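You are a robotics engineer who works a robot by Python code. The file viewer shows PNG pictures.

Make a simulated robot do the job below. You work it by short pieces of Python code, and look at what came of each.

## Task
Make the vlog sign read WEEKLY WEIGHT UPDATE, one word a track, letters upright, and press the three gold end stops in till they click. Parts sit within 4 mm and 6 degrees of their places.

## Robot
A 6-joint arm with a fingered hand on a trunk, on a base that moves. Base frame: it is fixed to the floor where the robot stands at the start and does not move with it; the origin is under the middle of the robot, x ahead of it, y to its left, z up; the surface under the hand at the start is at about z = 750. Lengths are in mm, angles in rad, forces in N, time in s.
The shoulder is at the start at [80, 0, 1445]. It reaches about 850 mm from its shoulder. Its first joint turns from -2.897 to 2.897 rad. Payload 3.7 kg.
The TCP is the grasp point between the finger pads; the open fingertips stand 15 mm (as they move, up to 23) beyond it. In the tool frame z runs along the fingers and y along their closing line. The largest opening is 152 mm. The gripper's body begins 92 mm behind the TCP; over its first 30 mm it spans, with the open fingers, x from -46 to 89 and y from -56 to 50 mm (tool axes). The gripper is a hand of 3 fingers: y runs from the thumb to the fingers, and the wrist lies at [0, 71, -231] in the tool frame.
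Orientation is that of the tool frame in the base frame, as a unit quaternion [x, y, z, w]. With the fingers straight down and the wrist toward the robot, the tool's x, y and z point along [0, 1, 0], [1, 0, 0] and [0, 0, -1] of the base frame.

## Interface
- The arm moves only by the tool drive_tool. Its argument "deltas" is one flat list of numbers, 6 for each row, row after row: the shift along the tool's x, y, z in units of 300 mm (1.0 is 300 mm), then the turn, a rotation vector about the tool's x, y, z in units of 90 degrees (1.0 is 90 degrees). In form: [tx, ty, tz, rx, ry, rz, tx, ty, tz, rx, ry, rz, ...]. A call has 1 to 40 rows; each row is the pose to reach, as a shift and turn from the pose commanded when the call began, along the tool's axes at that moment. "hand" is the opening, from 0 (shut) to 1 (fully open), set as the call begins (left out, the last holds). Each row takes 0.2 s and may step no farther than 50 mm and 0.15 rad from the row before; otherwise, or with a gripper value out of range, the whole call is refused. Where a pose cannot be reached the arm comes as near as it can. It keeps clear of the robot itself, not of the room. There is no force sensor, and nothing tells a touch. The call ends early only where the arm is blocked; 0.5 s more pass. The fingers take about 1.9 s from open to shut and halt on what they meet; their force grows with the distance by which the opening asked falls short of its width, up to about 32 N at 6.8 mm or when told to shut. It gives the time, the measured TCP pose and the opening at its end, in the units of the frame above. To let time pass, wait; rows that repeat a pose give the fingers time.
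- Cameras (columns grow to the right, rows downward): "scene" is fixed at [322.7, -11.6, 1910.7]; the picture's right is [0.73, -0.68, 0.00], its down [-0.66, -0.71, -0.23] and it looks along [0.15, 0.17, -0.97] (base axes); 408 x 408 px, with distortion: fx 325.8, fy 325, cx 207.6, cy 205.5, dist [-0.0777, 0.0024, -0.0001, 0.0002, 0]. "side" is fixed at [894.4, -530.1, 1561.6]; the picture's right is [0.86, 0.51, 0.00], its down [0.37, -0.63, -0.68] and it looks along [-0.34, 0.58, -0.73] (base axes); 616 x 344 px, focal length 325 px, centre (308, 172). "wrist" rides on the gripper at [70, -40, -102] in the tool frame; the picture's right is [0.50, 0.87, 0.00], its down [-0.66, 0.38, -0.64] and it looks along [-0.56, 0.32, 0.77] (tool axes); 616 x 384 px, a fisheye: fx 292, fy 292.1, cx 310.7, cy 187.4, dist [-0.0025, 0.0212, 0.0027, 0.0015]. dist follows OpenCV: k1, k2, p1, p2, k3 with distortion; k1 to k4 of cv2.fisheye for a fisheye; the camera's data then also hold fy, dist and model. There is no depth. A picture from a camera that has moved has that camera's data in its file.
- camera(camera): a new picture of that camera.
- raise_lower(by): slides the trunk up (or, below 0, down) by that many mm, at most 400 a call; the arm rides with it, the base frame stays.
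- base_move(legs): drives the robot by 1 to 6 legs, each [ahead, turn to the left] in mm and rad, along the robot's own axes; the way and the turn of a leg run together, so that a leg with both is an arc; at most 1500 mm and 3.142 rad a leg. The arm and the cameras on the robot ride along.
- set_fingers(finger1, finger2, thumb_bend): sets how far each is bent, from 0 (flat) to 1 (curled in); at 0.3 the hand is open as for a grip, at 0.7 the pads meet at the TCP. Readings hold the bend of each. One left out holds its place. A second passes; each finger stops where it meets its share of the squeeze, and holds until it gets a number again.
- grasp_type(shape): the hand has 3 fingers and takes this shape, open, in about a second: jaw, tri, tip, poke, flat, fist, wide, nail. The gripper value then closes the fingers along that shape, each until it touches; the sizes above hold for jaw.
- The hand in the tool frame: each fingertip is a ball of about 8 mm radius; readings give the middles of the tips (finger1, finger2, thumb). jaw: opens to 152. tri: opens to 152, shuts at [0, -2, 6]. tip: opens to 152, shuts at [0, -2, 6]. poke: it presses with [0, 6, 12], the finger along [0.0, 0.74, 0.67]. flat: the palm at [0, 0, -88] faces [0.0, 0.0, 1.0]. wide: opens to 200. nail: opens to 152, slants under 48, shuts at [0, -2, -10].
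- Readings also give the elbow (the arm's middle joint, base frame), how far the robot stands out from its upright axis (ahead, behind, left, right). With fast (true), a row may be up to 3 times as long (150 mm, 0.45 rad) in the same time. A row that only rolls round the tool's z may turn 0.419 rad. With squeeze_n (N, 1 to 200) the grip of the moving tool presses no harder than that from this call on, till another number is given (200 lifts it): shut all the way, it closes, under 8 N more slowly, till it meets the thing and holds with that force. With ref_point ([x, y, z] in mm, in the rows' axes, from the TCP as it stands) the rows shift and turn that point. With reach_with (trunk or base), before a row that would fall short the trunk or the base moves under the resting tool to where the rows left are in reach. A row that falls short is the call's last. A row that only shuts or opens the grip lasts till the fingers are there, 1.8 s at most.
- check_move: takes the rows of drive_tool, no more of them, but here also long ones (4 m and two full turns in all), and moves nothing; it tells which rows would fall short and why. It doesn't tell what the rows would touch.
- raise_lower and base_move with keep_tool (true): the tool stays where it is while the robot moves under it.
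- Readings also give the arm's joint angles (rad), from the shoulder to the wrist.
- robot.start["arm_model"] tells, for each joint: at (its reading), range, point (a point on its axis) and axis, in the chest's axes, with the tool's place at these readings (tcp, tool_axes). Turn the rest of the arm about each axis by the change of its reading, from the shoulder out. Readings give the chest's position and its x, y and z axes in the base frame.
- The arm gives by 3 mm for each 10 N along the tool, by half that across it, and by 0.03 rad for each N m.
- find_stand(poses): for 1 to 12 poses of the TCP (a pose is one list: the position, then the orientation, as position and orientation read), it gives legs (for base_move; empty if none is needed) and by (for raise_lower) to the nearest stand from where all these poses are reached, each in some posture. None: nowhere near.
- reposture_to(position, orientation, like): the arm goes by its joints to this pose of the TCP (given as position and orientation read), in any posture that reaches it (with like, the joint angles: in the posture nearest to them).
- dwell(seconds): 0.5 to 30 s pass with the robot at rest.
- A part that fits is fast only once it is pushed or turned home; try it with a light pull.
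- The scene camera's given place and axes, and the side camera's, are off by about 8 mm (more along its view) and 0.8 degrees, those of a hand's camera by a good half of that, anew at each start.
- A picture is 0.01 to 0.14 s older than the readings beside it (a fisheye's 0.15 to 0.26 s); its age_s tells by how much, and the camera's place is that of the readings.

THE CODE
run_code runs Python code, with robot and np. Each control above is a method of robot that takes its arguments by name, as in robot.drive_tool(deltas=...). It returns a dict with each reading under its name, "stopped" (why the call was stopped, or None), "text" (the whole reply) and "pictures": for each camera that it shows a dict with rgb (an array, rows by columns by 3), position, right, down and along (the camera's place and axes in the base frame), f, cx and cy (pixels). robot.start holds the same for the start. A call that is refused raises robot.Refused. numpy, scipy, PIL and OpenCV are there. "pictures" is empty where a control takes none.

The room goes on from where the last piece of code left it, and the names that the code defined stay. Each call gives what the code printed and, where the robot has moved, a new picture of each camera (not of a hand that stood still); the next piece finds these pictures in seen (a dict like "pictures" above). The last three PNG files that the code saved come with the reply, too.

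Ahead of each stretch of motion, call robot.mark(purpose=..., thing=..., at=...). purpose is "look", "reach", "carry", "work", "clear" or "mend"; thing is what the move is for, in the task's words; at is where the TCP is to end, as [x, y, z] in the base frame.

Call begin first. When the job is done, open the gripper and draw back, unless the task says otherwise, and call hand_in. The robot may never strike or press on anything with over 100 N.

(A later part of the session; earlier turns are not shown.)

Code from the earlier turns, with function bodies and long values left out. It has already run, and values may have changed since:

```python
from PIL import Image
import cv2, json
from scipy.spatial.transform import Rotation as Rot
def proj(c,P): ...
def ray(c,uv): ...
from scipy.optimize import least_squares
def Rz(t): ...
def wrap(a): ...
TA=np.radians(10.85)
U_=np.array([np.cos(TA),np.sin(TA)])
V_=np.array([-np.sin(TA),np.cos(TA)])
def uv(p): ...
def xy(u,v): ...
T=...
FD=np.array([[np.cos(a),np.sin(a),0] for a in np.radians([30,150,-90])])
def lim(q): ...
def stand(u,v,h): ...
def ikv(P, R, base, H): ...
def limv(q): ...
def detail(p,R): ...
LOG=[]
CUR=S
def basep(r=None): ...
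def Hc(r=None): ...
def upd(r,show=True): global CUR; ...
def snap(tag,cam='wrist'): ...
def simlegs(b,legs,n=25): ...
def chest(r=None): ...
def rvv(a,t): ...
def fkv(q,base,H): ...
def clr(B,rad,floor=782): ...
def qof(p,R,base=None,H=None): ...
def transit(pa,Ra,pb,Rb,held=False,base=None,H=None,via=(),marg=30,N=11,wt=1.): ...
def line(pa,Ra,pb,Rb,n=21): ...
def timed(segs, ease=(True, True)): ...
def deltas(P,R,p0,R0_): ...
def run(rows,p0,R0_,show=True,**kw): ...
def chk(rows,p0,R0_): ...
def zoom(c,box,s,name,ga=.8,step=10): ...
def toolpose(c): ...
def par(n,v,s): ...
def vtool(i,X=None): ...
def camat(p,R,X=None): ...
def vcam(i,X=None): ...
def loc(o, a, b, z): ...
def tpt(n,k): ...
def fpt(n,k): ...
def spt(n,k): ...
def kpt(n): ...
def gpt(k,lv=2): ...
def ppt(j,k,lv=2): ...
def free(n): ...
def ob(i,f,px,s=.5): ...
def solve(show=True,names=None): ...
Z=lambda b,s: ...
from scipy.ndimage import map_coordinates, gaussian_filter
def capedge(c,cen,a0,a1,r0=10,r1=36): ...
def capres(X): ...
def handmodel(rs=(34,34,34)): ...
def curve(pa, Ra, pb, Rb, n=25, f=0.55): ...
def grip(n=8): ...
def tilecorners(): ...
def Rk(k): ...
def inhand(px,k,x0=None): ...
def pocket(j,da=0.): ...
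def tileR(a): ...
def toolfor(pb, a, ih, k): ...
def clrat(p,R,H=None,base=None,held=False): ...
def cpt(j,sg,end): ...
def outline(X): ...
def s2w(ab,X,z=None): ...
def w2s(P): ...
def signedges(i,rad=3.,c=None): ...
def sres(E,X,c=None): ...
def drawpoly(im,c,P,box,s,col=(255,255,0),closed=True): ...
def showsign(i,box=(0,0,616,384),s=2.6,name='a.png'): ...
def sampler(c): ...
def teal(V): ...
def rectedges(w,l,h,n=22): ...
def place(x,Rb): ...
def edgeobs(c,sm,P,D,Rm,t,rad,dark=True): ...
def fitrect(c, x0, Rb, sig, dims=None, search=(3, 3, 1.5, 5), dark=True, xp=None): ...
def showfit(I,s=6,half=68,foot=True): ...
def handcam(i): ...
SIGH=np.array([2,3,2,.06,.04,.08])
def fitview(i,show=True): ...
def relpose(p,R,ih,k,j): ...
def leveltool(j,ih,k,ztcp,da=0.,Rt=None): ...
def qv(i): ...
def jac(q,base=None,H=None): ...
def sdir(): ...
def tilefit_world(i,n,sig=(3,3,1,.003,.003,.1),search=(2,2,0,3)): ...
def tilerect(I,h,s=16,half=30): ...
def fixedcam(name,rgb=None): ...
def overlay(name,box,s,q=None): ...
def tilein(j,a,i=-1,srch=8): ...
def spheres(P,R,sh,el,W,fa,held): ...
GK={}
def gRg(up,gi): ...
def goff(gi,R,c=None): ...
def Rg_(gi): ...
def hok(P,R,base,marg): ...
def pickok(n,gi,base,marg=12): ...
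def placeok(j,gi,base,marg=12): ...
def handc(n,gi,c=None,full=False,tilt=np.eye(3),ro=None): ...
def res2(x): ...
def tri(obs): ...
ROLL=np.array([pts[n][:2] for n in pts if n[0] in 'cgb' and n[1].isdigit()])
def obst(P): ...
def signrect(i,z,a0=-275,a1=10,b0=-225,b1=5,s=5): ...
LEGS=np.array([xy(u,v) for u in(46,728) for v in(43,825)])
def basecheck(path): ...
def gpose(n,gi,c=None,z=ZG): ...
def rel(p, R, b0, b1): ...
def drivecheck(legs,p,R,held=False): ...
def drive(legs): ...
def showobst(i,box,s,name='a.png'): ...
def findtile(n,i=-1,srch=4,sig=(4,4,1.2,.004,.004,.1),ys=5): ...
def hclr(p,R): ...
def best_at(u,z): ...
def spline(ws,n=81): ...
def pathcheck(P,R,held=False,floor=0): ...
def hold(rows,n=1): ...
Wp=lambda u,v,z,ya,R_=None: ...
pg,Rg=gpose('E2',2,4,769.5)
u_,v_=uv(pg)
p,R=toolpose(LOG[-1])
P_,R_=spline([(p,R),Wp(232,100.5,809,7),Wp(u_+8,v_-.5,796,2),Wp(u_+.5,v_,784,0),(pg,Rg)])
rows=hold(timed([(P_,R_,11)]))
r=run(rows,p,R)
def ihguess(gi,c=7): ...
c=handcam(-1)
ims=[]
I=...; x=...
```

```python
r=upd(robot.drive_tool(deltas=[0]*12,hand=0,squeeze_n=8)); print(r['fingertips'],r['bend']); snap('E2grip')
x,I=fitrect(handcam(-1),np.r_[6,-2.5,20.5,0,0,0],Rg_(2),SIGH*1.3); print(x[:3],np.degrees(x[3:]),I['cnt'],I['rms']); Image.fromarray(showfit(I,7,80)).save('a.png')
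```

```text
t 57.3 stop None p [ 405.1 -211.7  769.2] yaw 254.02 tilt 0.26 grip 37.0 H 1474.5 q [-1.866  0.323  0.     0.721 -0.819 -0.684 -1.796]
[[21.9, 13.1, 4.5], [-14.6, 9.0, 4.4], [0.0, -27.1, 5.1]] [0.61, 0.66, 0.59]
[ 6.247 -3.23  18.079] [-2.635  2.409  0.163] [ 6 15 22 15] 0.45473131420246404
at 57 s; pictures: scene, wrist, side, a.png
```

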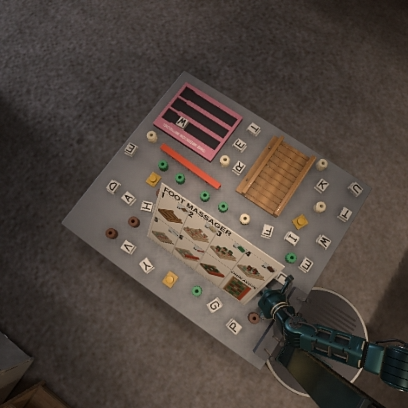

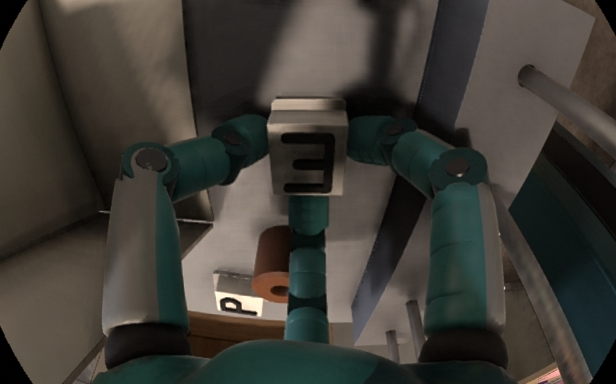

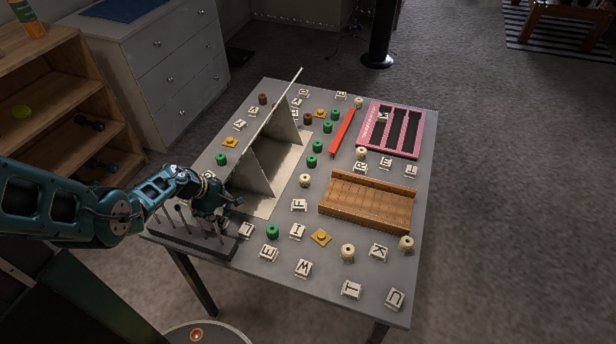

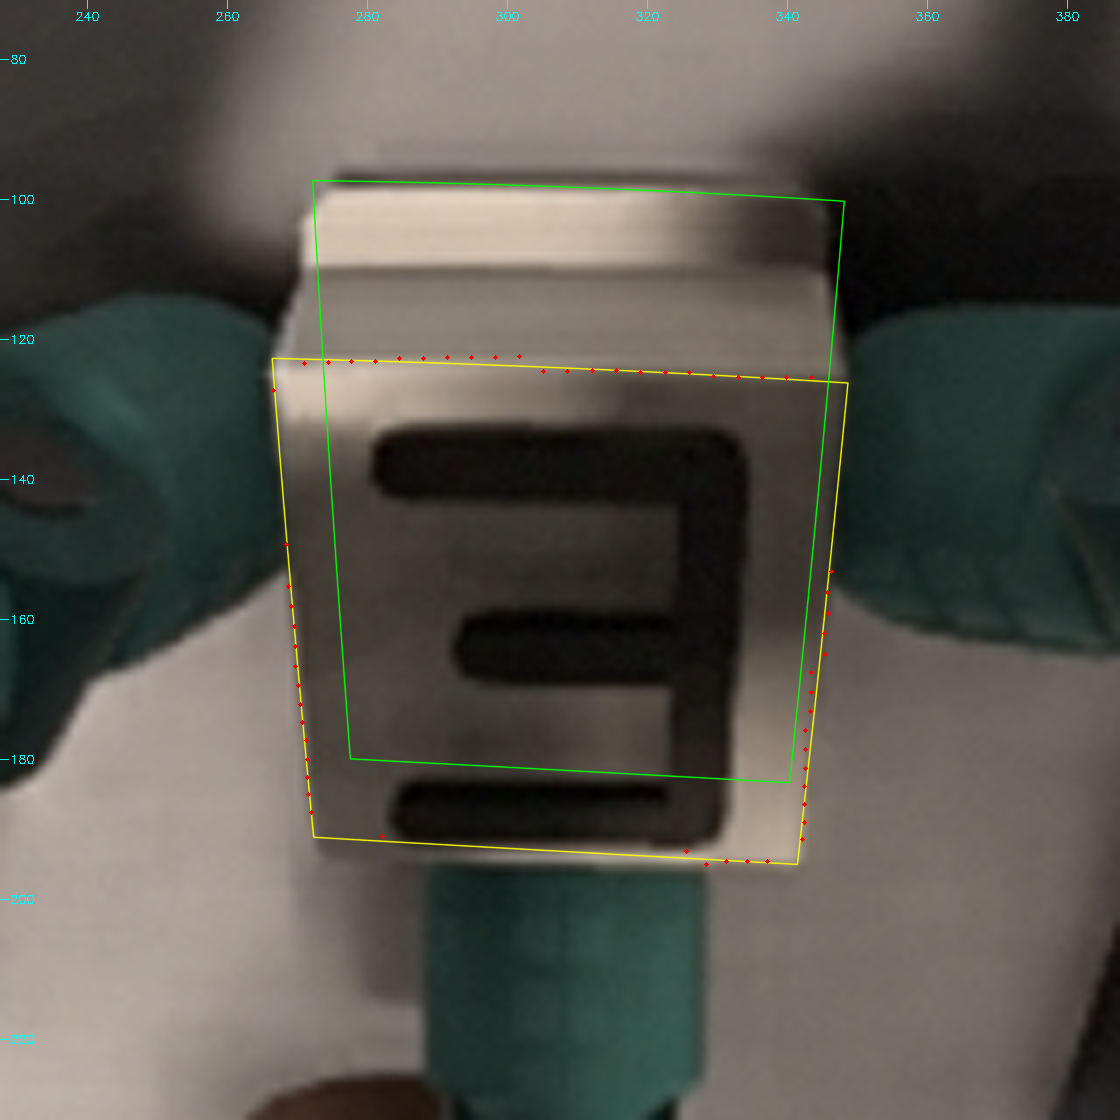

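```python
TW,TL_,TH,FLn,FT=33.8,37.8,18.8,48.,3.7
def seg(a,b,n,m=.07):
    a=np.array(a,float); b=np.array(b,float); s=np.linspace(m,1-m,n)[:,None]; return a+(b-a)*s,np.tile((b-a)/np.linalg.norm(b-a),(n,1))
def tile_edges(camt):
    E=[]; w,l,h,f,t=TW/2,TL_/2,TH,FLn/2,FT
    for sx in(-1,1):
        vis=camt[0]*sx>w+8; E.append(seg((sx*w,-l,h),(sx*w,l,h),18)+(.7 if vis else 1,))
        if vis: E.append(seg((sx*w,-f+2,0),(sx*w,f-2,0),16)+(.7,))
    for sy in(-1,1):
        vis=camt[1]*sy>l+8; E.append(seg((-w,sy*l,h),(w,sy*l,h),18)+(.7 if vis else 1,))
        if camt[1]*sy>l-25: E.append(seg((-w+2,sy*f,t),(w-2,sy*f,t),12)+(.7,))
        if vis: E.append(seg((-w,sy*l,t),(w,sy*l,t),12)+(.7,))
        if camt[1]*sy>f+25: E.append(seg((-w+2,sy*f,0),(w-2,sy*f,0),10)+(.6,))
    return np.vstack([e[0] for e in E]),np.vstack([e[1] for e in E]),np.concatenate([np.full(len(e[0]),e[2]) for e in E])
def logsampler(c):
    im=np.log(c['rgb'].astype(float)+12)*100; sm=[gaussian_filter(im[...,k],.6) for k in range(3)]; raw=sampler(c)
    return (lambda XY: np.stack([map_coordinates(s,[XY[...,1],XY[...,0]],order=1,mode='nearest') for s in sm],-1)),raw
def eobs(c,raw,P,D,Rm,t,rad,pol=False):
    q=proj(c,P@Rm.T+t); tq=proj(c,(P+D*.3)@Rm.T+t)-q; tq/=np.linalg.norm(tq,axis=1)[:,None]; nq=np.c_[tq[:,1],-tq[:,0]]
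    ts=np.arange(-rad-1.5,rad+1.51,.25); V=np.mean([raw(q[:,None]+nq[:,None]*ts[None,:,None]+tq[:,None]*a) for a in((-1,0,1) if not pol else(0,))],0)
    dV=gaussian_filter(np.gradient(V,axis=1),(0,1.2,0))*4; G=np.maximum(dV.mean(2),0)*1.7 if pol else np.linalg.norm(dV,axis=2); G[:,:6]=0; G[:,-6:]=0
    k=(G*np.exp(-ts**2/(2*rad**2))).argmax(1); r=np.arange(len(k))
    for _ in range(4): k=np.clip(k+(G[r,np.minimum(k+1,len(ts)-1)]>G[r,k]).astype(int)-(G[r,k-1]>G[r,k]).astype(int),6,len(ts)-7)
    ok=(k>6)&(k<len(ts)-7); gm=G[r,k]; off=ts[k]+np.clip(.125*(G[r,k-1]-G[r,k+1])/(G[r,k-1]-2*gm+G[r,k+1]-1e-9),-.25,.25)
    ok&=(gm>3.5)&~teal(V[r,k+6])&~teal(V[r,k-6])&(q[:,0]>4)&(q[:,0]<611)&(q[:,1]>4)&(q[:,1]<379)
    return q+nq*off[:,None],nq,ok,gm
def lettertpl(c,x,Rb):
    Rm,t=place(x,Rb); s=6; a=(np.arange(34*s)+.5)/s-17; b=(np.arange(38*s)+.5)/s-19; A,B=np.meshgrid(a,b); h=TH+.5
    V=sampler(c)(proj(c,np.stack([A,B,np.full_like(A,h)],-1)@Rm.T+t)); L=V.mean(2).astype(np.float32)
    bg=cv2.GaussianBlur(cv2.morphologyEx(L,cv2.MORPH_CLOSE,cv2.getStructuringElement(cv2.MORPH_ELLIPSE,(9*s+1,9*s+1))),(0,0),s*.5); m=(L<.62*bg)&~teal(V); m[:s*1]=m[-s*1:]=0; m[:,:s]=m[:,-s:]=0
    m=cv2.morphologyEx(m.astype(np.uint8),cv2.MORPH_OPEN,np.ones((s+1,s+1),np.uint8)); n,lab,st,_=cv2.connectedComponentsWithStats(m); m=(lab==1+st[1:,4].argmax()).astype(np.uint8)
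    sm=cv2.GaussianBlur(m.astype(np.float32),(0,0),s*.5); gy,gx=np.gradient(sm); pts_=np.vstack([k[::7,0] for k in cv2.findContours(m,cv2.RETR_LIST,cv2.CHAIN_APPROX_NONE)[0]])
    P=np.c_[a[pts_[:,0]],b[pts_[:,1]],np.full(len(pts_),h)]; N=-np.c_[gx[pts_[:,1],pts_[:,0]],gy[pts_[:,1],pts_[:,0]]]; N/=np.linalg.norm(N,axis=1)[:,None]+1e-9; D=np.c_[N[:,1],-N[:,0],0*N[:,0]]
    q,nq,ok,gm=eobs(c,sampler(c),P,D,Rm,t,1.75,True)
    d=ray(c,q)@Rm; o=Rm.T@(c['position']-t); P=o+d*((h-o[2])/d[:,2])[:,None]; ok&=(np.abs(P[:,0])<15.8)&(np.abs(P[:,1])<17.3)
    return P[ok],D[ok],m
def fit2(c,x0,Rb,sig,tpl=None,search=None,xp=None,wl=1.):
    raw=sampler(c); x=np.array(x0,float); xp=x.copy() if xp is None else np.array(xp,float)
    if search and tpl is not None:
        L=np.log(c['rgb'].astype(float).mean(2)+12); gx=gaussian_filter(L,1.1,order=(0,1)); gy=gaussian_filter(L,1.1,order=(1,0)); best=(-1e9,)
        dd=np.array([[a,b,z] for a in np.arange(-search[0],search[0]+.01,.5) for b in np.arange(-search[1],search[1]+.01,.5) for z in np.unique([-search[2],0,search[2]])])
        for ya in np.radians(np.arange(-search[3],search[3]+.1,2)):
            xx=x.copy(); xx[3:]=(Rot.from_rotvec([0,0,ya])*Rot.from_rotvec(x[3:])).as_rotvec(); Rm,t=place(xx,Rb); P,D=tpl[:2]
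            q0=proj(c,P@Rm.T+t); tq=proj(c,(P+D*.3)@Rm.T+t)-q0; tq/=np.linalg.norm(tq,axis=1)[:,None]
            q=proj(c,(P@Rm.T+t)[None]+dd[:,None]); ix=np.clip(np.round(q[...,0]).astype(int),0,615); iy=np.clip(np.round(q[...,1]).astype(int),0,383)
            s=np.clip(gx[iy,ix]*tq[None,:,1]-gy[iy,ix]*tq[None,:,0],-.1,.25).sum(1); k=s.argmax()
            if s[k]>best[0]: xx[:3]+=dd[k]; best=(s[k],xx)
        x=best[1]
    for it,rad in enumerate((2.5,2,1.5,1.25) if tpl is not None else(2,1.5,1.25)):
        Rm,t=place(x,Rb); P,D,W=tile_edges(Rm.T@(c['position']-t)); q,nq,ok,gm=eobs(c,raw,P,D,Rm,t,min(rad,2)); W=W*np.clip(gm/10,.4,1); ne=len(P)
        if tpl is not None:
            if it==0: W=W*.05
            q2,n2,ok2,g2=eobs(c,raw,tpl[0],tpl[1],Rm,t,rad,True); P=np.vstack([P,tpl[0]]); q=np.vstack([q,q2]); nq=np.vstack([nq,n2]); ok=np.r_[ok,ok2]; W=np.r_[W,np.full(len(q2),wl)]
        def f(y):
            Rm,t=place(y,Rb); return np.r_[((proj(c,P[ok]@Rm.T+t)-q[ok])*nq[ok]).sum(1)*W[ok]/.4,(y-xp)/sig*1.]
        def rho(z):
            out=np.array([np.log1p(z),1/(1+z),-1/(1+z)**2]); out[:,-6:]=[z[-6:],np.ones(6),np.zeros(6)]; return out
        o=least_squares(f,x,loss=rho,x_scale=sig); x=o.x
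    e=o.fun[:-6]*.4/W[ok]; n1=ok[:ne].sum()
    return x,dict(q=q[ok],cnt=(int(n1),int(ok[ne:].sum())),rms=(round(float(np.median(np.abs(e[:n1]))),2),round(float(np.median(np.abs(e[n1:]))),2) if tpl is not None else 0),c=c,Rb=Rb,C=rectedges(TW,TL_,TH)[2],x=x)
TPL={}
iD=len(LOG)-2
x,I=fit2(handcam(iD),np.r_[4.3,-.7,21.2,0,0,0],Rg_(2),np.array([3,3,1,.004,.004,.08])); print(x[:3],np.degrees(x[3:]),I['cnt'],I['rms']); TPL['E2']=lettertpl(handcam(iD),x,Rg_(2)); ims=[showfit(I,6,66)]
print('letter box',TPL['E2'][0].min(0),TPL['E2'][0].max(0))
x,I=fit2(handcam(-1),np.r_[6,-3,19.5,0,0,0],Rg_(2),SIGH*1.3,TPL['E2'],(4,4,1.5,4)); print(x[:3],np.degrees(x[3:]),I['cnt'],I['rms']); ims.append(showfit(I,6,66)); IH=x
x,I=fit2(handcam(3),np.r_[.6,8,20.2,0,0,0],Rg_(0),np.array([3,3,1,.004,.004,.08])); print(x[:3],np.degrees(x[3:]),I['cnt'],I['rms']); TPL['W1']=lettertpl(handcam(3),x,Rg_(0)); ims.append(showfit(I,6,66)); print('letter box',TPL['W1'][0].min(0),TPL['W1'][0].max(0))
for i in(7,8,9,13):
    x,I=fit2(handcam(i),np.r_[0,10.5,20,.06,0,0],Rg_(0),SIGH*1.3,TPL['W1'],(4,4,1.5,4)); print(i,x[:3],np.degrees(x[3:]),I['cnt'],I['rms']); relpose(*vtool(i),x,3,0)
    if i==7: ims.append(showfit(I,6,66))
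Image.fromarray(np.vstack([np.hstack(ims[:2]),np.hstack(ims[2:])])).save('a.png')
```

```text
[ 4.408 -0.459 21.563] [ 0.119  0.258 -0.461] (92, 0) (0.38, 0)
letter box [-11.701 -16.024  19.3  ] [11.356 16.742 19.3  ]
[ 5.704 -3.878 16.966] [-0.106 -0.016 -0.19 ] (77, 137) (0.29, 0.25)
[ 1.112  7.664 19.631] [-0.016 -0.135  0.247] (85, 0) (0.14, 0)
letter box [-13.36  -14.858  19.3  ] [15.212 16.504 19.3  ]
7 [ 0.705 10.628 18.682] [ 3.026 -0.602  0.648] (66, 126) (0.26, 0.14)
part vs pocket: along -1.19 across 0.91 above rim 4.37 yaw -0.81 tilt 2.6; TCP above rim 22.96
8 [ 0.547  9.76  18.394] [ 8.085 -1.02   0.485] (61, 126) (0.25, 0.17)
part vs pocket: along -0.86 across -0.98 above rim -1.52 yaw -0.71 tilt 7.7; TCP above rim 16.79
9 [ 0.55  10.114 18.554] [ 7.045 -0.844  0.58 ] (67, 127) (0.24, 0.2)
part vs pocket: along -1.49 across 1.14 above rim -2.08 yaw -0.82 tilt 2.4; TCP above rim 15.57
13 [ 0.641  9.501 22.28 ] [ 0.573 -0.579  0.394] (104, 127) (0.28, 0.14)
part vs pocket: along -0.74 across 0.44 above rim -6.71 yaw -0.53 tilt 0.7; TCP above rim 15.53
at 57 s; pictures: a.png
```

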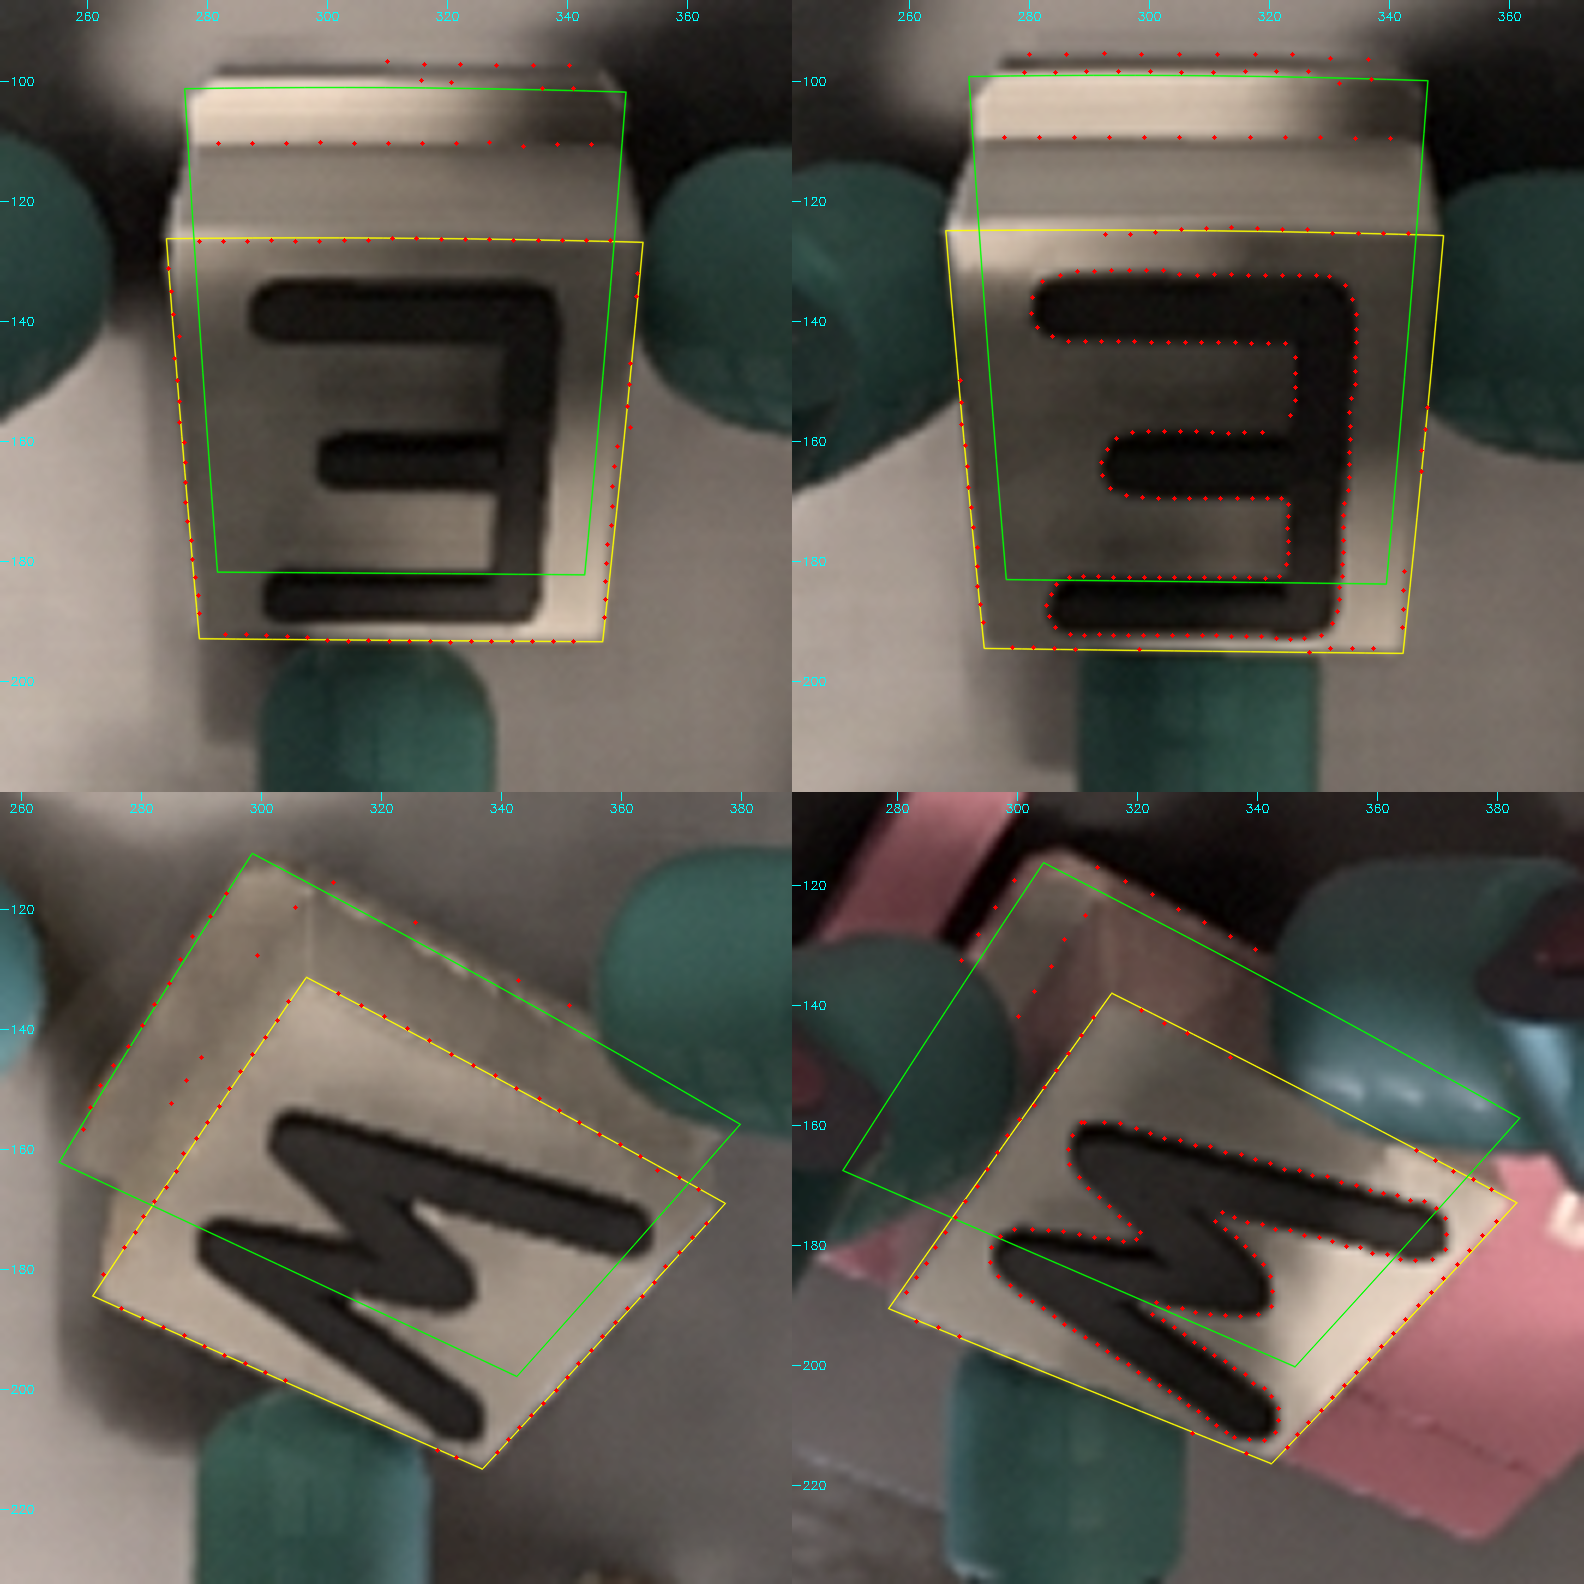

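```python
HH=np.r_[np.arange(1000,1461,20),1474]
def rng(o):
    ok,q6=o
    if not ok.any(): return None
    i=np.where(ok)[0]; return int(HH[i[0]]),int(HH[i[-1]]),float(q6[i[-1]])
def options(n,j,base,minc=5):
    out=[]
    for gi in range(12):
        hc=handc(n,gi)
        if hc<minc: continue
        a=rng(pickok(n,gi,base)); b=rng(placeok(j,gi,base))
        if a and b: out.append('g%d k%d c%.0f pick %d-%d %.1f place %d-%d %.1f'%(gi,GK[gi][1],hc,*a,*b))
    print(n,'->',j); [print('    ',o) for o in out]
T.pop('E2'); bB=stand(745,365,180)
print(rng(placeok(0,2,bB)))
for n,j in[('E1',0),('E3',0),('E4',0),('K',0),('L',0),('W2',1),('E3',1),('E4',1),('I',1),('U',2)]: options(n,j,bB,2)
```

```text
(1160, 1460, -1.857322086003316)
E1 -> 0
     g1 k2 c43 pick 1140-1240 -1.6 place 1240-1440 -1.5
     g2 k1 c34 pick 1060-1300 -1.9 place 1160-1460 -1.9
     g3 k0 c19 pick 1060-1340 -2.5 place 1220-1474 -2.6
     g5 k2 c43 pick 1020-1340 2.3 place 1160-1474 1.8
     g6 k1 c34 pick 1040-1280 1.9 place 1220-1420 1.5
     g7 k0 c19 pick 1140-1200 1.5 place 1340-1380 1.2
E3 -> 0
     g5 k2 c19 pick 1260-1440 -1.4 place 1160-1474 1.8
     g6 k1 c11 pick 1180-1474 -1.7 place 1220-1420 1.5
E4 -> 0
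     g2 k1 c24 pick 1474-1474 -0.5 place 1160-1460 -1.9
     g3 k0 c31 pick 1420-1474 -0.9 place 1220-1474 -2.6
     g7 k0 c31 pick 1300-1474 2.4 place 1340-1380 1.2
K -> 0
     g0 k3 c14 pick 1400-1474 -1.1 place 1340-1400 -1.2
     g1 k2 c9 pick 1300-1474 -1.4 place 1240-1440 -1.5
     g2 k1 c18 pick 1260-1474 -1.8 place 1160-1460 -1.9
     g3 k0 c11 pick 1280-1474 -2.7 place 1220-1474 -2.6
     g4 k3 c14 pick 1280-1474 2.3 place 1120-1474 2.5
     g5 k2 c9 pick 1260-1474 1.7 place 1160-1474 1.8
     g6 k1 c18 pick 1320-1474 1.3 place 1220-1420 1.5
     g7 k0 c11 pick 1420-1474 0.9 place 1340-1380 1.2
L -> 0
     g3 k0 c3 pick 1180-1440 -2.1 place 1220-1474 -2.6
W2 -> 1
     g1 k2 c63 pick 1420-1440 -0.8 place 1220-1460 -1.5
     g2 k1 c49 pick 1340-1460 -1.2 place 1140-1474 -2.0
     g4 k3 c67 pick 1200-1474 -2.1 place 1140-1474 2.2
     g5 k2 c63 pick 1440-1474 -2.9 place 1180-1474 1.7
     g6 k1 c49 pick 1200-1474 2.4 place 1260-1420 1.4
     g7 k0 c51 pick 1200-1474 1.7 place 1360-1380 1.1
E3 -> 1
     g5 k2 c19 pick 1260-1440 -1.4 place 1180-1474 1.7
     g6 k1 c11 pick 1180-1474 -1.7 place 1260-1420 1.4
E4 -> 1
     g2 k1 c24 pick 1474-1474 -0.5 place 1140-1474 -2.0
     g7 k0 c31 pick 1300-1474 2.4 place 1360-1380 1.1
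I -> 1
     g0 k3 c27 pick 1220-1474 1.9 place 1300-1420 -1.3
     g1 k2 c7 pick 1280-1474 1.4 place 1220-1460 -1.5
     g2 k1 c3 pick 1380-1474 1.0 place 1140-1474 -2.0
     g4 k3 c27 pick 1460-1460 0.2 place 1140-1474 2.2
     g5 k2 c7 pick 1460-1460 -0.2 place 1180-1474 1.7
     g6 k1 c3 pick 1440-1474 -0.6 place 1260-1420 1.4
     g7 k0 c20 pick 1400-1474 -1.0 place 1360-1380 1.1
U -> 2
     g0 k3 c66 pick 1460-1460 0.3 place 1280-1420 -1.4
     g2 k1 c80 pick 1460-1460 -0.5 place 1140-1474 -2.2
     g4 k3 c66 pick 1300-1474 -1.3 place 1140-1474 2.0
     g5 k2 c75 pick 1220-1474 -1.7 place 1200-1460 1.6
     g6 k1 c80 pick 1220-1474 -2.4 place 1300-1420 1.3
     g11 k0 c74 pick 1440-1474 0.7 place 1360-1380 -1.0
at 57 s; pictures: none, as the robot has not moved
```

```python
HS,HN=handmodel((26,17,27)); p,R=toolpose(LOG[-1]); u_,v_=uv(p)
P_,R_=spline([(p,R),Wp(u_+1,v_+1.5,784,0),Wp(u_+10,v_+1,798,2),Wp(234,102,812,6),Wp(285,96,843,5),Wp(335,90,880,0),Wp(375,80,905,-8)]); pathcheck(P_,R_,True)
rows=timed([(P_[:35],R_[:35],14),(P_[34:],R_[34:],36)]); print(len(rows[0]))
bB=stand(745,365,180)
def arcto(b0,b1):
    # one turn in place and one arc
    ch=b1[:2]-b0[:2]; ca=np.arctan2(ch[1],ch[0]); t2=2*wrap(b1[2]-ca); h1=b1[2]-t2
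    return [[0,wrap(h1-b0[2])],[np.linalg.norm(ch)/np.sinc(t2/2/np.pi),t2]]
def biarc(b0,b1,rev=False):
    def f(x): e=simlegs(b0,[[x[0],x[1]],[x[2],x[3]]],1)[-1]; return np.r_[e[:2]-b1[:2],wrap(e[2]-b1[2])*300,(x[0]-x[2])*.01]
    d=np.linalg.norm(b1[:2]-b0[:2])/2*(-1 if rev else 1); t=wrap(b1[2]-b0[2])/2; x=least_squares(f,[d,t,d,t],x_scale=[100,.3,100,.3]).x; return [[x[0],x[1]],[x[2],x[3]]]
b=chest(); b1=stand(745,-300,0); Rr=332.5
legs=[[545,-.05]]; e=simlegs(b,legs)[-1]; print(uv(e[:2]),np.degrees(e[2]-TA))
bm=stand(745+Rr*np.cos(np.radians(60)),365-Rr+Rr*np.sin(np.radians(60)),150)
legs+=biarc(e,bm); print(legs); pa=drivecheck(legs,P_[-1],R_[-1],True)
```

```text
clear [ 2.  9. 11. 10. 14. 17. 21. 27. 34. 47. 62.] min 1.7 lim 0.35 q3 min 0.72 reach True
13
[ 746.196 -294.299] -1.3811241211879874
[[545, -0.05], [np.float64(433.907764812985), np.float64(1.340686282045995)], [np.float64(433.907764812985), np.float64(1.301412759238943)]]
end [911.25  320.453] 150.00000000000009 legs/column (38.2, 124.1) arm clearance 62
at 57 s; pictures: none, as the robot has not moved
```

```python
robot.mark(purpose='carry',thing='letter E',at=[float(x) for x in pocket(0)+[0,0,15]])
r=run(rows,p,R); print(r['fingertips'])
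if not r['stopped']:
    r=drive(legs); print(r['fingertips']); c=snap('B0')
    x,I=fit2(handcam(-1),IH,Rg_(2),SIGH*1.3,TPL['E2'],(3,3,1.5,4)); print(x[:3],np.degrees(x[3:]),I['cnt'],I['rms']); IH=x
    print(biarc(chest(),bB),arcto(chest(),bB))
```

```text
t 60.4 stop None p [ 576.6 -204.5  905.5] yaw 245.04 tilt 0.16 grip 37.0 H 1474.5 q [-1.381  0.051  0.     1.658 -0.326 -1.087 -2.625]
[[21.9, 13.1, 4.5], [-15.3, 8.8, 5.7], [-0.2, -27.7, 5.3]]
t 74.2 stop stopped in leg 3: the robot was blocked (the scanner: something stands in the base's way); the commanded pose is now the measured one p [784.4 -94.2 904.7] yaw 12.34 tilt 0.11 grip 35.6 H 1474.6 q [-1.381  0.051  0.     1.656 -0.326 -1.086 -2.625]
base at [1000.517  232.08 ] 128.509552768629
[[21.9, 13.1, 4.5], [-15.3, 8.8, 5.7], [-0.6, -27.0, 6.2]]
[ 6.768 -5.225 17.077] [0.194 0.917 1.023] (77, 137) (0.32, 0.16)
[[np.float64(148.99586513878845), np.float64(0.38968766897406687)], [np.float64(148.99586513878845), np.float64(0.5089901685377552)]] [[0, np.float64(-0.06067565604341629)], [np.float64(299.3714337381057), np.float64(0.9593534935552386)]]
at 74 s; pictures: scene, wrist, side
```

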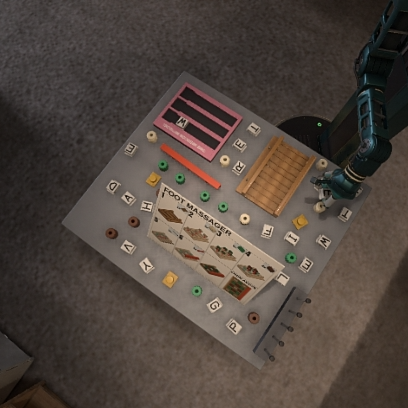

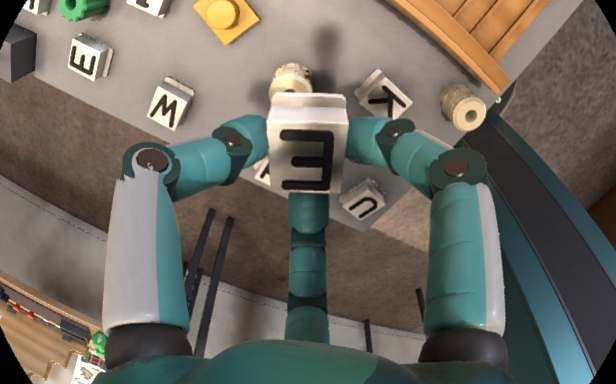

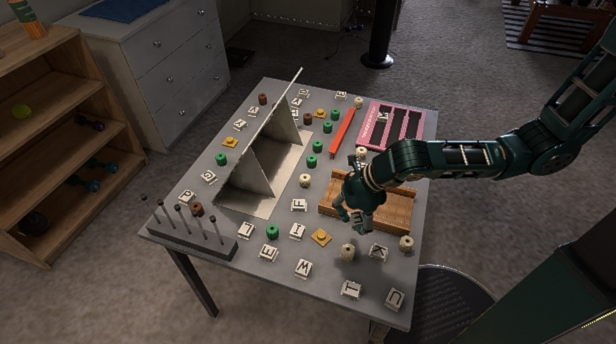

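```python
cs=fixedcam('side'); cc=fixedcam('scene'); b=chest()
def basering(c,box,s):
    im=zoom(c,box,s,None,.5,20); box=np.array(box)
    for z in(0,235): drawpoly(im,c,[np.r_[b[:2]+268*np.array([np.cos(a),np.sin(a)]),z] for a in np.arange(36)*np.pi/18],box,s,(255,255,0) if z else(0,255,255))
    for L in LEGS:
        for du,dv in[(-19,-19),(19,-19),(19,19),(-19,19)]: drawpoly(im,c,[np.r_[L+U_*du+V_*dv,0],np.r_[L+U_*du+V_*dv,720]],box,s,(255,0,0),False)
    return im
Image.fromarray(basering(cs,(330,220,616,344),5.5)).save('a.png'); Image.fromarray(basering(cc,(230,40,408,230),6)).save('b.png')
print(CUR['text'])
```

```text
time: 74.2
position: [784.4, -94.2, 904.7]
orientation: [0.627, 0.779, 0.001, 0.0]
grip_width: 35.6
shape: jaw
bend: [0.61, 0.65, 0.6]
fingertips: [[21.9, 13.1, 4.5], [-15.3, 8.8, 5.7], [-0.6, -27.0, 6.2]]
joint angles: [-1.381, 0.051, 0.0, 1.656, -0.326, -1.086, -2.625]
elbow: [1058.2, 81.7, 1132.8]
trunk travel left (down, up): [-835.0, 5.0]
robot x, y, heading: [1161.2, 63.6, 2.436]
stands out: [292.0, 268.0, 430.0, 304.0]
chest position: [1161.7, 65.1, 1474.6]
chest axes: [[-0.7588, 0.6513, 0.0], [-0.6513, -0.7588, -0.0001], [0.0, -0.0001, 1.0]]
stopped in leg 3: the robot was blocked (the scanner: something stands in the base's way); the commanded pose is now the measured one
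at 74 s; pictures: a.png, b.png
```

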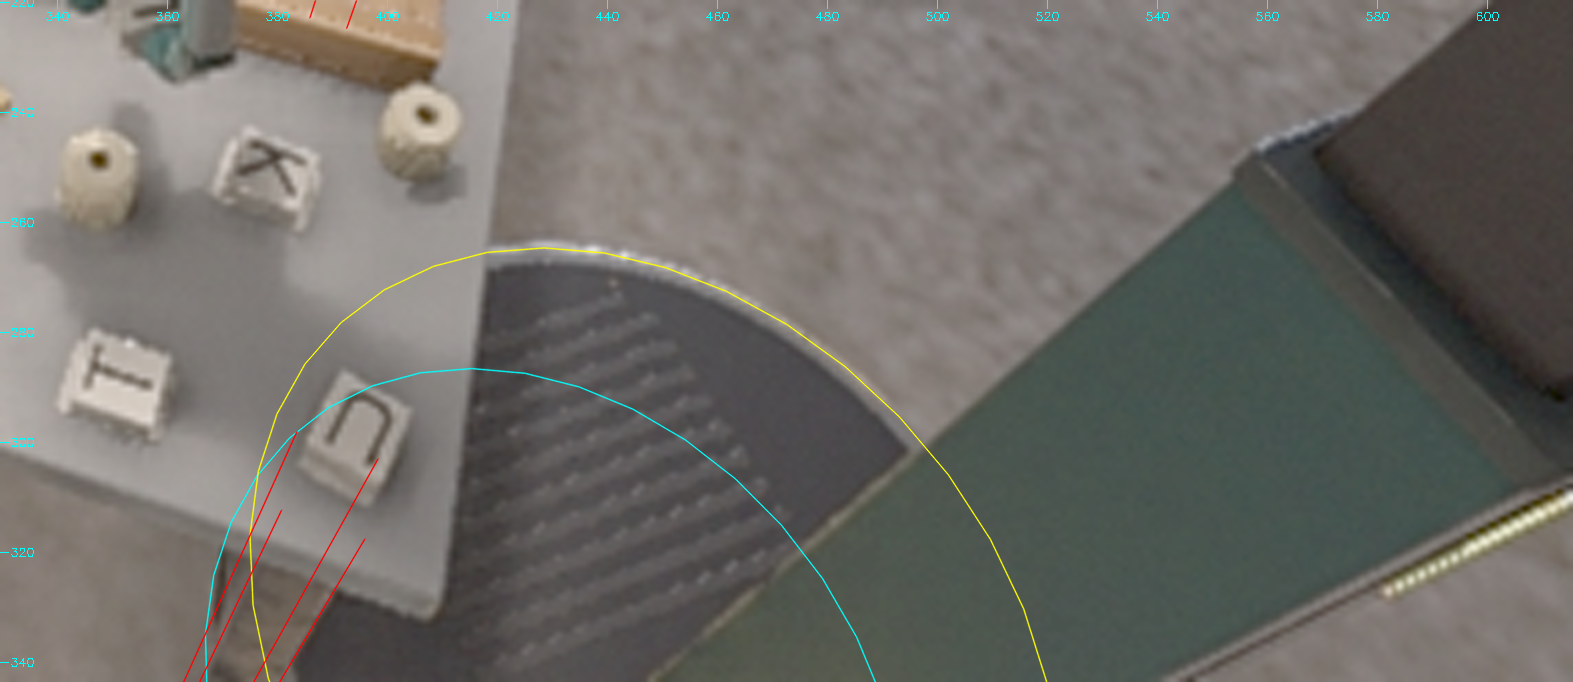

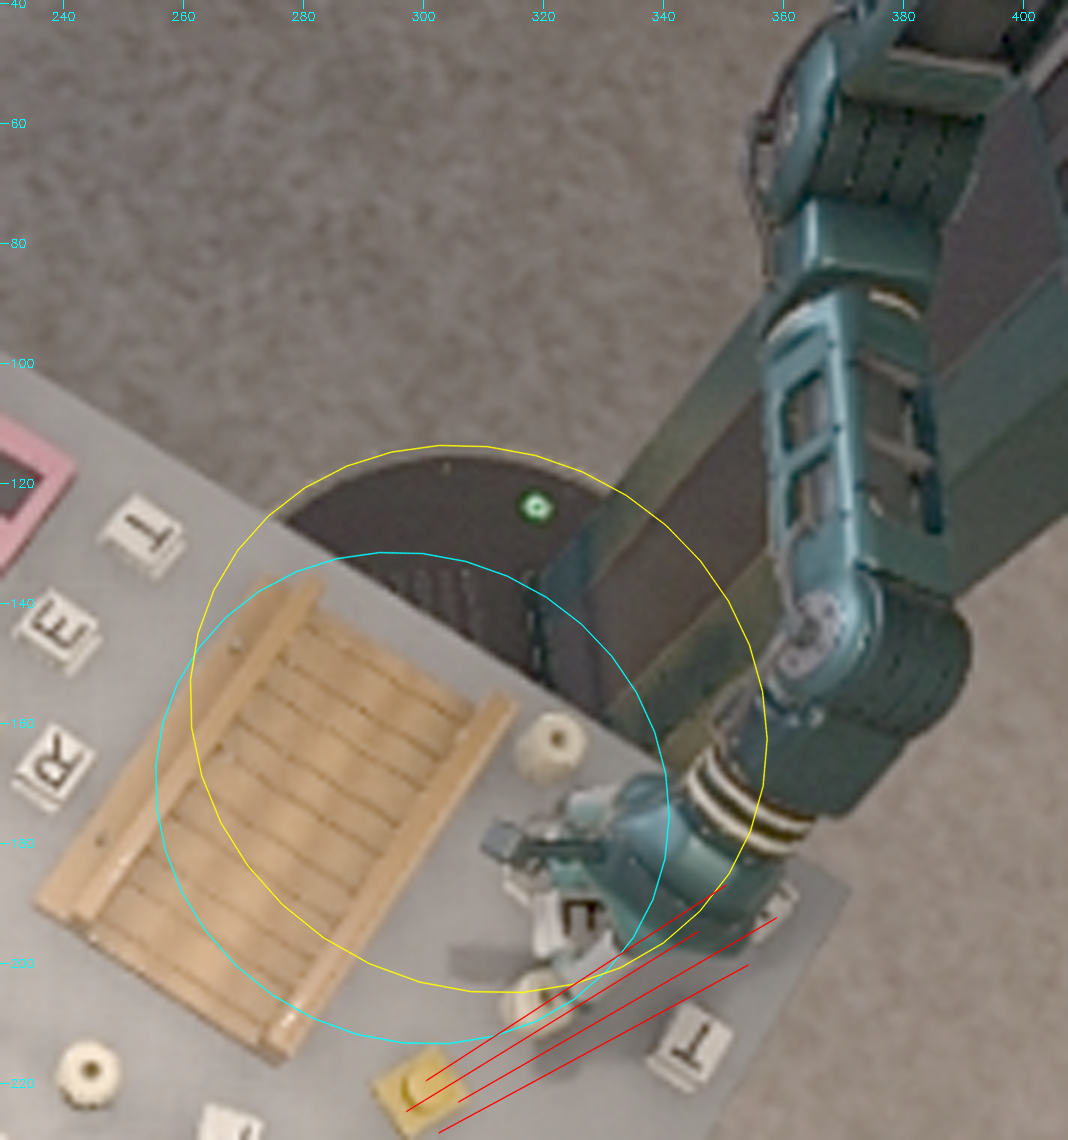

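```python
import inspect
names=[k for k,v in globals().items() if callable(v) and getattr(v,'__module__',None) in ('__main__',None,__name__) and not k.startswith('_')]
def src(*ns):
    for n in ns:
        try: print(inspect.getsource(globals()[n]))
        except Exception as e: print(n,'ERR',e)
print([n for n in names if n not in ('np',)])
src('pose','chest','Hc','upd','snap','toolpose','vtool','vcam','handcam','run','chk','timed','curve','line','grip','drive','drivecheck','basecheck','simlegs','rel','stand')
```

```text
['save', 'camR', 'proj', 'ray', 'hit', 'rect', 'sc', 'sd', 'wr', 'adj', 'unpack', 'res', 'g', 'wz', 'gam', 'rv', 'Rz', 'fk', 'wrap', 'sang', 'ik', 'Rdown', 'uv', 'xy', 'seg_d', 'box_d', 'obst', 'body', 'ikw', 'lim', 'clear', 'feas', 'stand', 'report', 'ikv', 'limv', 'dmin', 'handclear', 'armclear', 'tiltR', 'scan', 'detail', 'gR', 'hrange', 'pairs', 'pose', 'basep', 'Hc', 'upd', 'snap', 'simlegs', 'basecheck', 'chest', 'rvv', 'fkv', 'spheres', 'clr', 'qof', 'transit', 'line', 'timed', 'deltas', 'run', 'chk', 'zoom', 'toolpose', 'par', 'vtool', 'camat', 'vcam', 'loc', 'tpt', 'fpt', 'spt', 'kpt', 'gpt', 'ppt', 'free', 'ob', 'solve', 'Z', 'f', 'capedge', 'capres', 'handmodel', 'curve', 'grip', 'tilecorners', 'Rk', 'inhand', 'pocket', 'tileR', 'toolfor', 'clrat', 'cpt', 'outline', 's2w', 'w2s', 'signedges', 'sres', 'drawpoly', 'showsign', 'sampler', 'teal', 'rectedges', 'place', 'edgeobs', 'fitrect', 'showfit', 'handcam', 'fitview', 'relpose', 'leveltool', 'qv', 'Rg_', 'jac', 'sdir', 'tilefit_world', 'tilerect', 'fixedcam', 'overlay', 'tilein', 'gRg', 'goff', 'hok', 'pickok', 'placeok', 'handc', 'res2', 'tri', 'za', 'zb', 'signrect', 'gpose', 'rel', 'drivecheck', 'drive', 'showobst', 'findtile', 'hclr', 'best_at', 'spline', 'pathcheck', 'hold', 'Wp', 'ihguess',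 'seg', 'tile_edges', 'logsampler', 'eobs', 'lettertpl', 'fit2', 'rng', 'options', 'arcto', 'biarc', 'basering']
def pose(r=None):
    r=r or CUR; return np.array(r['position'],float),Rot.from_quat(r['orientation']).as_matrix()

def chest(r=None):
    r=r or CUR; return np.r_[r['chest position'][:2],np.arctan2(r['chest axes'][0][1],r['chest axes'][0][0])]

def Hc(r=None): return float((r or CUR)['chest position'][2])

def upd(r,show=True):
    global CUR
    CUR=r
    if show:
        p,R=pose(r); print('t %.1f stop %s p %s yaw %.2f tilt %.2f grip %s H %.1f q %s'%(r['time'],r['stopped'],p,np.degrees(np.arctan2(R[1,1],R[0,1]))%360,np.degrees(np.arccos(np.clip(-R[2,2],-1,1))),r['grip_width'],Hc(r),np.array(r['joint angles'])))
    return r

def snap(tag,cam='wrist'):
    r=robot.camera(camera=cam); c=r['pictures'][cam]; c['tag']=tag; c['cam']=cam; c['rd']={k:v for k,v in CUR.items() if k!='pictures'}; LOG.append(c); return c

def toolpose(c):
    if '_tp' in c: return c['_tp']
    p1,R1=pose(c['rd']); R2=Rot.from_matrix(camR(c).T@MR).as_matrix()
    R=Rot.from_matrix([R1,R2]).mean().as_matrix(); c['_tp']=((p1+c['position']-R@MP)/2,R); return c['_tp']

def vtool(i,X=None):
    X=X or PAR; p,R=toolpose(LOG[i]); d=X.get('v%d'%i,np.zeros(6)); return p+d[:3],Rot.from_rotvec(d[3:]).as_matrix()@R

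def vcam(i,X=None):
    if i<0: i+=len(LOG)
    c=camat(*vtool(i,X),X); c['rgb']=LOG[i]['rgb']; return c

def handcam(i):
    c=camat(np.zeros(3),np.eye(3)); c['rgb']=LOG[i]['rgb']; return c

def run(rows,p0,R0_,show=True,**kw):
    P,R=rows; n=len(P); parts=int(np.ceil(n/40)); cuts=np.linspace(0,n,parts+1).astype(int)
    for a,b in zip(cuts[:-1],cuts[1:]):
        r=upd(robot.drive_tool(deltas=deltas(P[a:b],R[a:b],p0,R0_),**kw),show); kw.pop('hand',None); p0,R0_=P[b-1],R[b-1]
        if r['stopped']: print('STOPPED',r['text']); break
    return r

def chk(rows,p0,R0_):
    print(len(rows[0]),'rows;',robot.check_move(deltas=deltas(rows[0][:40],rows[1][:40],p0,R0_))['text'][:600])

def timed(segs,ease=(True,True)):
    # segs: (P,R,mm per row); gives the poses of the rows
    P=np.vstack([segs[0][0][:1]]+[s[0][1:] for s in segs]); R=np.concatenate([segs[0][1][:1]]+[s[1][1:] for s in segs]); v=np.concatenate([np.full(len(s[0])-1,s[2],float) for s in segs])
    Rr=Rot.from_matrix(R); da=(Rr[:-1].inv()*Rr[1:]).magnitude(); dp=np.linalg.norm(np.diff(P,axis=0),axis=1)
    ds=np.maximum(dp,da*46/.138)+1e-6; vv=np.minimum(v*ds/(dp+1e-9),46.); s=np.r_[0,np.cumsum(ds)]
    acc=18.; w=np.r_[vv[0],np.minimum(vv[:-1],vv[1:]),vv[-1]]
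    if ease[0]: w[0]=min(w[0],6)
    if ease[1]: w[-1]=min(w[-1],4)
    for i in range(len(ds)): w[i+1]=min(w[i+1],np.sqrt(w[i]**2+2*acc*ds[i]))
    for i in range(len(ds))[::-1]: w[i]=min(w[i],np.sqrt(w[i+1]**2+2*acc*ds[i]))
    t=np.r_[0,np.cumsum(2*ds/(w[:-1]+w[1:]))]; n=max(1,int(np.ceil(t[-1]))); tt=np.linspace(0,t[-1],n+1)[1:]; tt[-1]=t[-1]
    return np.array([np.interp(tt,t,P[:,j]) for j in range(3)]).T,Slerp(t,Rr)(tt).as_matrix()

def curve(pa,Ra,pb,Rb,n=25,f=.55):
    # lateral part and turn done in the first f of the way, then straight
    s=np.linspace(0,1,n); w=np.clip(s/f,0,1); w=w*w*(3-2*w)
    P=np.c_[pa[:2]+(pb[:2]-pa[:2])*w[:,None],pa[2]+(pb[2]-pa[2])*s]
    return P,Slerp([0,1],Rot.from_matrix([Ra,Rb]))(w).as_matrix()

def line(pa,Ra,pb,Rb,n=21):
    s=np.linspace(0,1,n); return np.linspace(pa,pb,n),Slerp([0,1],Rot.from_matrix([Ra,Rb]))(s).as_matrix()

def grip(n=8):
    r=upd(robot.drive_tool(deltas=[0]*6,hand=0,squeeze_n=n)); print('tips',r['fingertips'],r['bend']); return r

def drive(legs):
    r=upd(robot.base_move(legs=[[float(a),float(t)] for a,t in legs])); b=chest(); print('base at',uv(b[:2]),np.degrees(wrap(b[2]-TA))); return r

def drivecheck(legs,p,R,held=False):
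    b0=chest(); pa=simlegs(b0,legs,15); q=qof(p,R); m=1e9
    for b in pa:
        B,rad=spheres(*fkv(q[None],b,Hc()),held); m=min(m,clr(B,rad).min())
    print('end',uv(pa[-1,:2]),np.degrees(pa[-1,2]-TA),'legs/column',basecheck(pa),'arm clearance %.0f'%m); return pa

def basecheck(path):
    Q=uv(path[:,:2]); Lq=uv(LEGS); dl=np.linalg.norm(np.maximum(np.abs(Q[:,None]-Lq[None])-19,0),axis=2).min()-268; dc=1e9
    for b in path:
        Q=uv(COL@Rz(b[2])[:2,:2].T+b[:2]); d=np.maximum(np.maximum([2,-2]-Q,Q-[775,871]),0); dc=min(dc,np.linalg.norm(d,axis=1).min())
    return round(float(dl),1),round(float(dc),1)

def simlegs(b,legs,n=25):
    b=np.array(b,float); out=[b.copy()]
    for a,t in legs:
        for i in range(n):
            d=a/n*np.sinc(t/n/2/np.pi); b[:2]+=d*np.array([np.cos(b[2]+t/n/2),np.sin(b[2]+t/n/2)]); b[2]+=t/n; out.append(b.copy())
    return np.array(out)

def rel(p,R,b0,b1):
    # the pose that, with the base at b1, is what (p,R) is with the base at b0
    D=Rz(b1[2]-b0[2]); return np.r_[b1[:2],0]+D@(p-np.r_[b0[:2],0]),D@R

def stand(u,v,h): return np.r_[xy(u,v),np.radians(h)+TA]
at 74 s; pictures: none, as the robot has not moved
```

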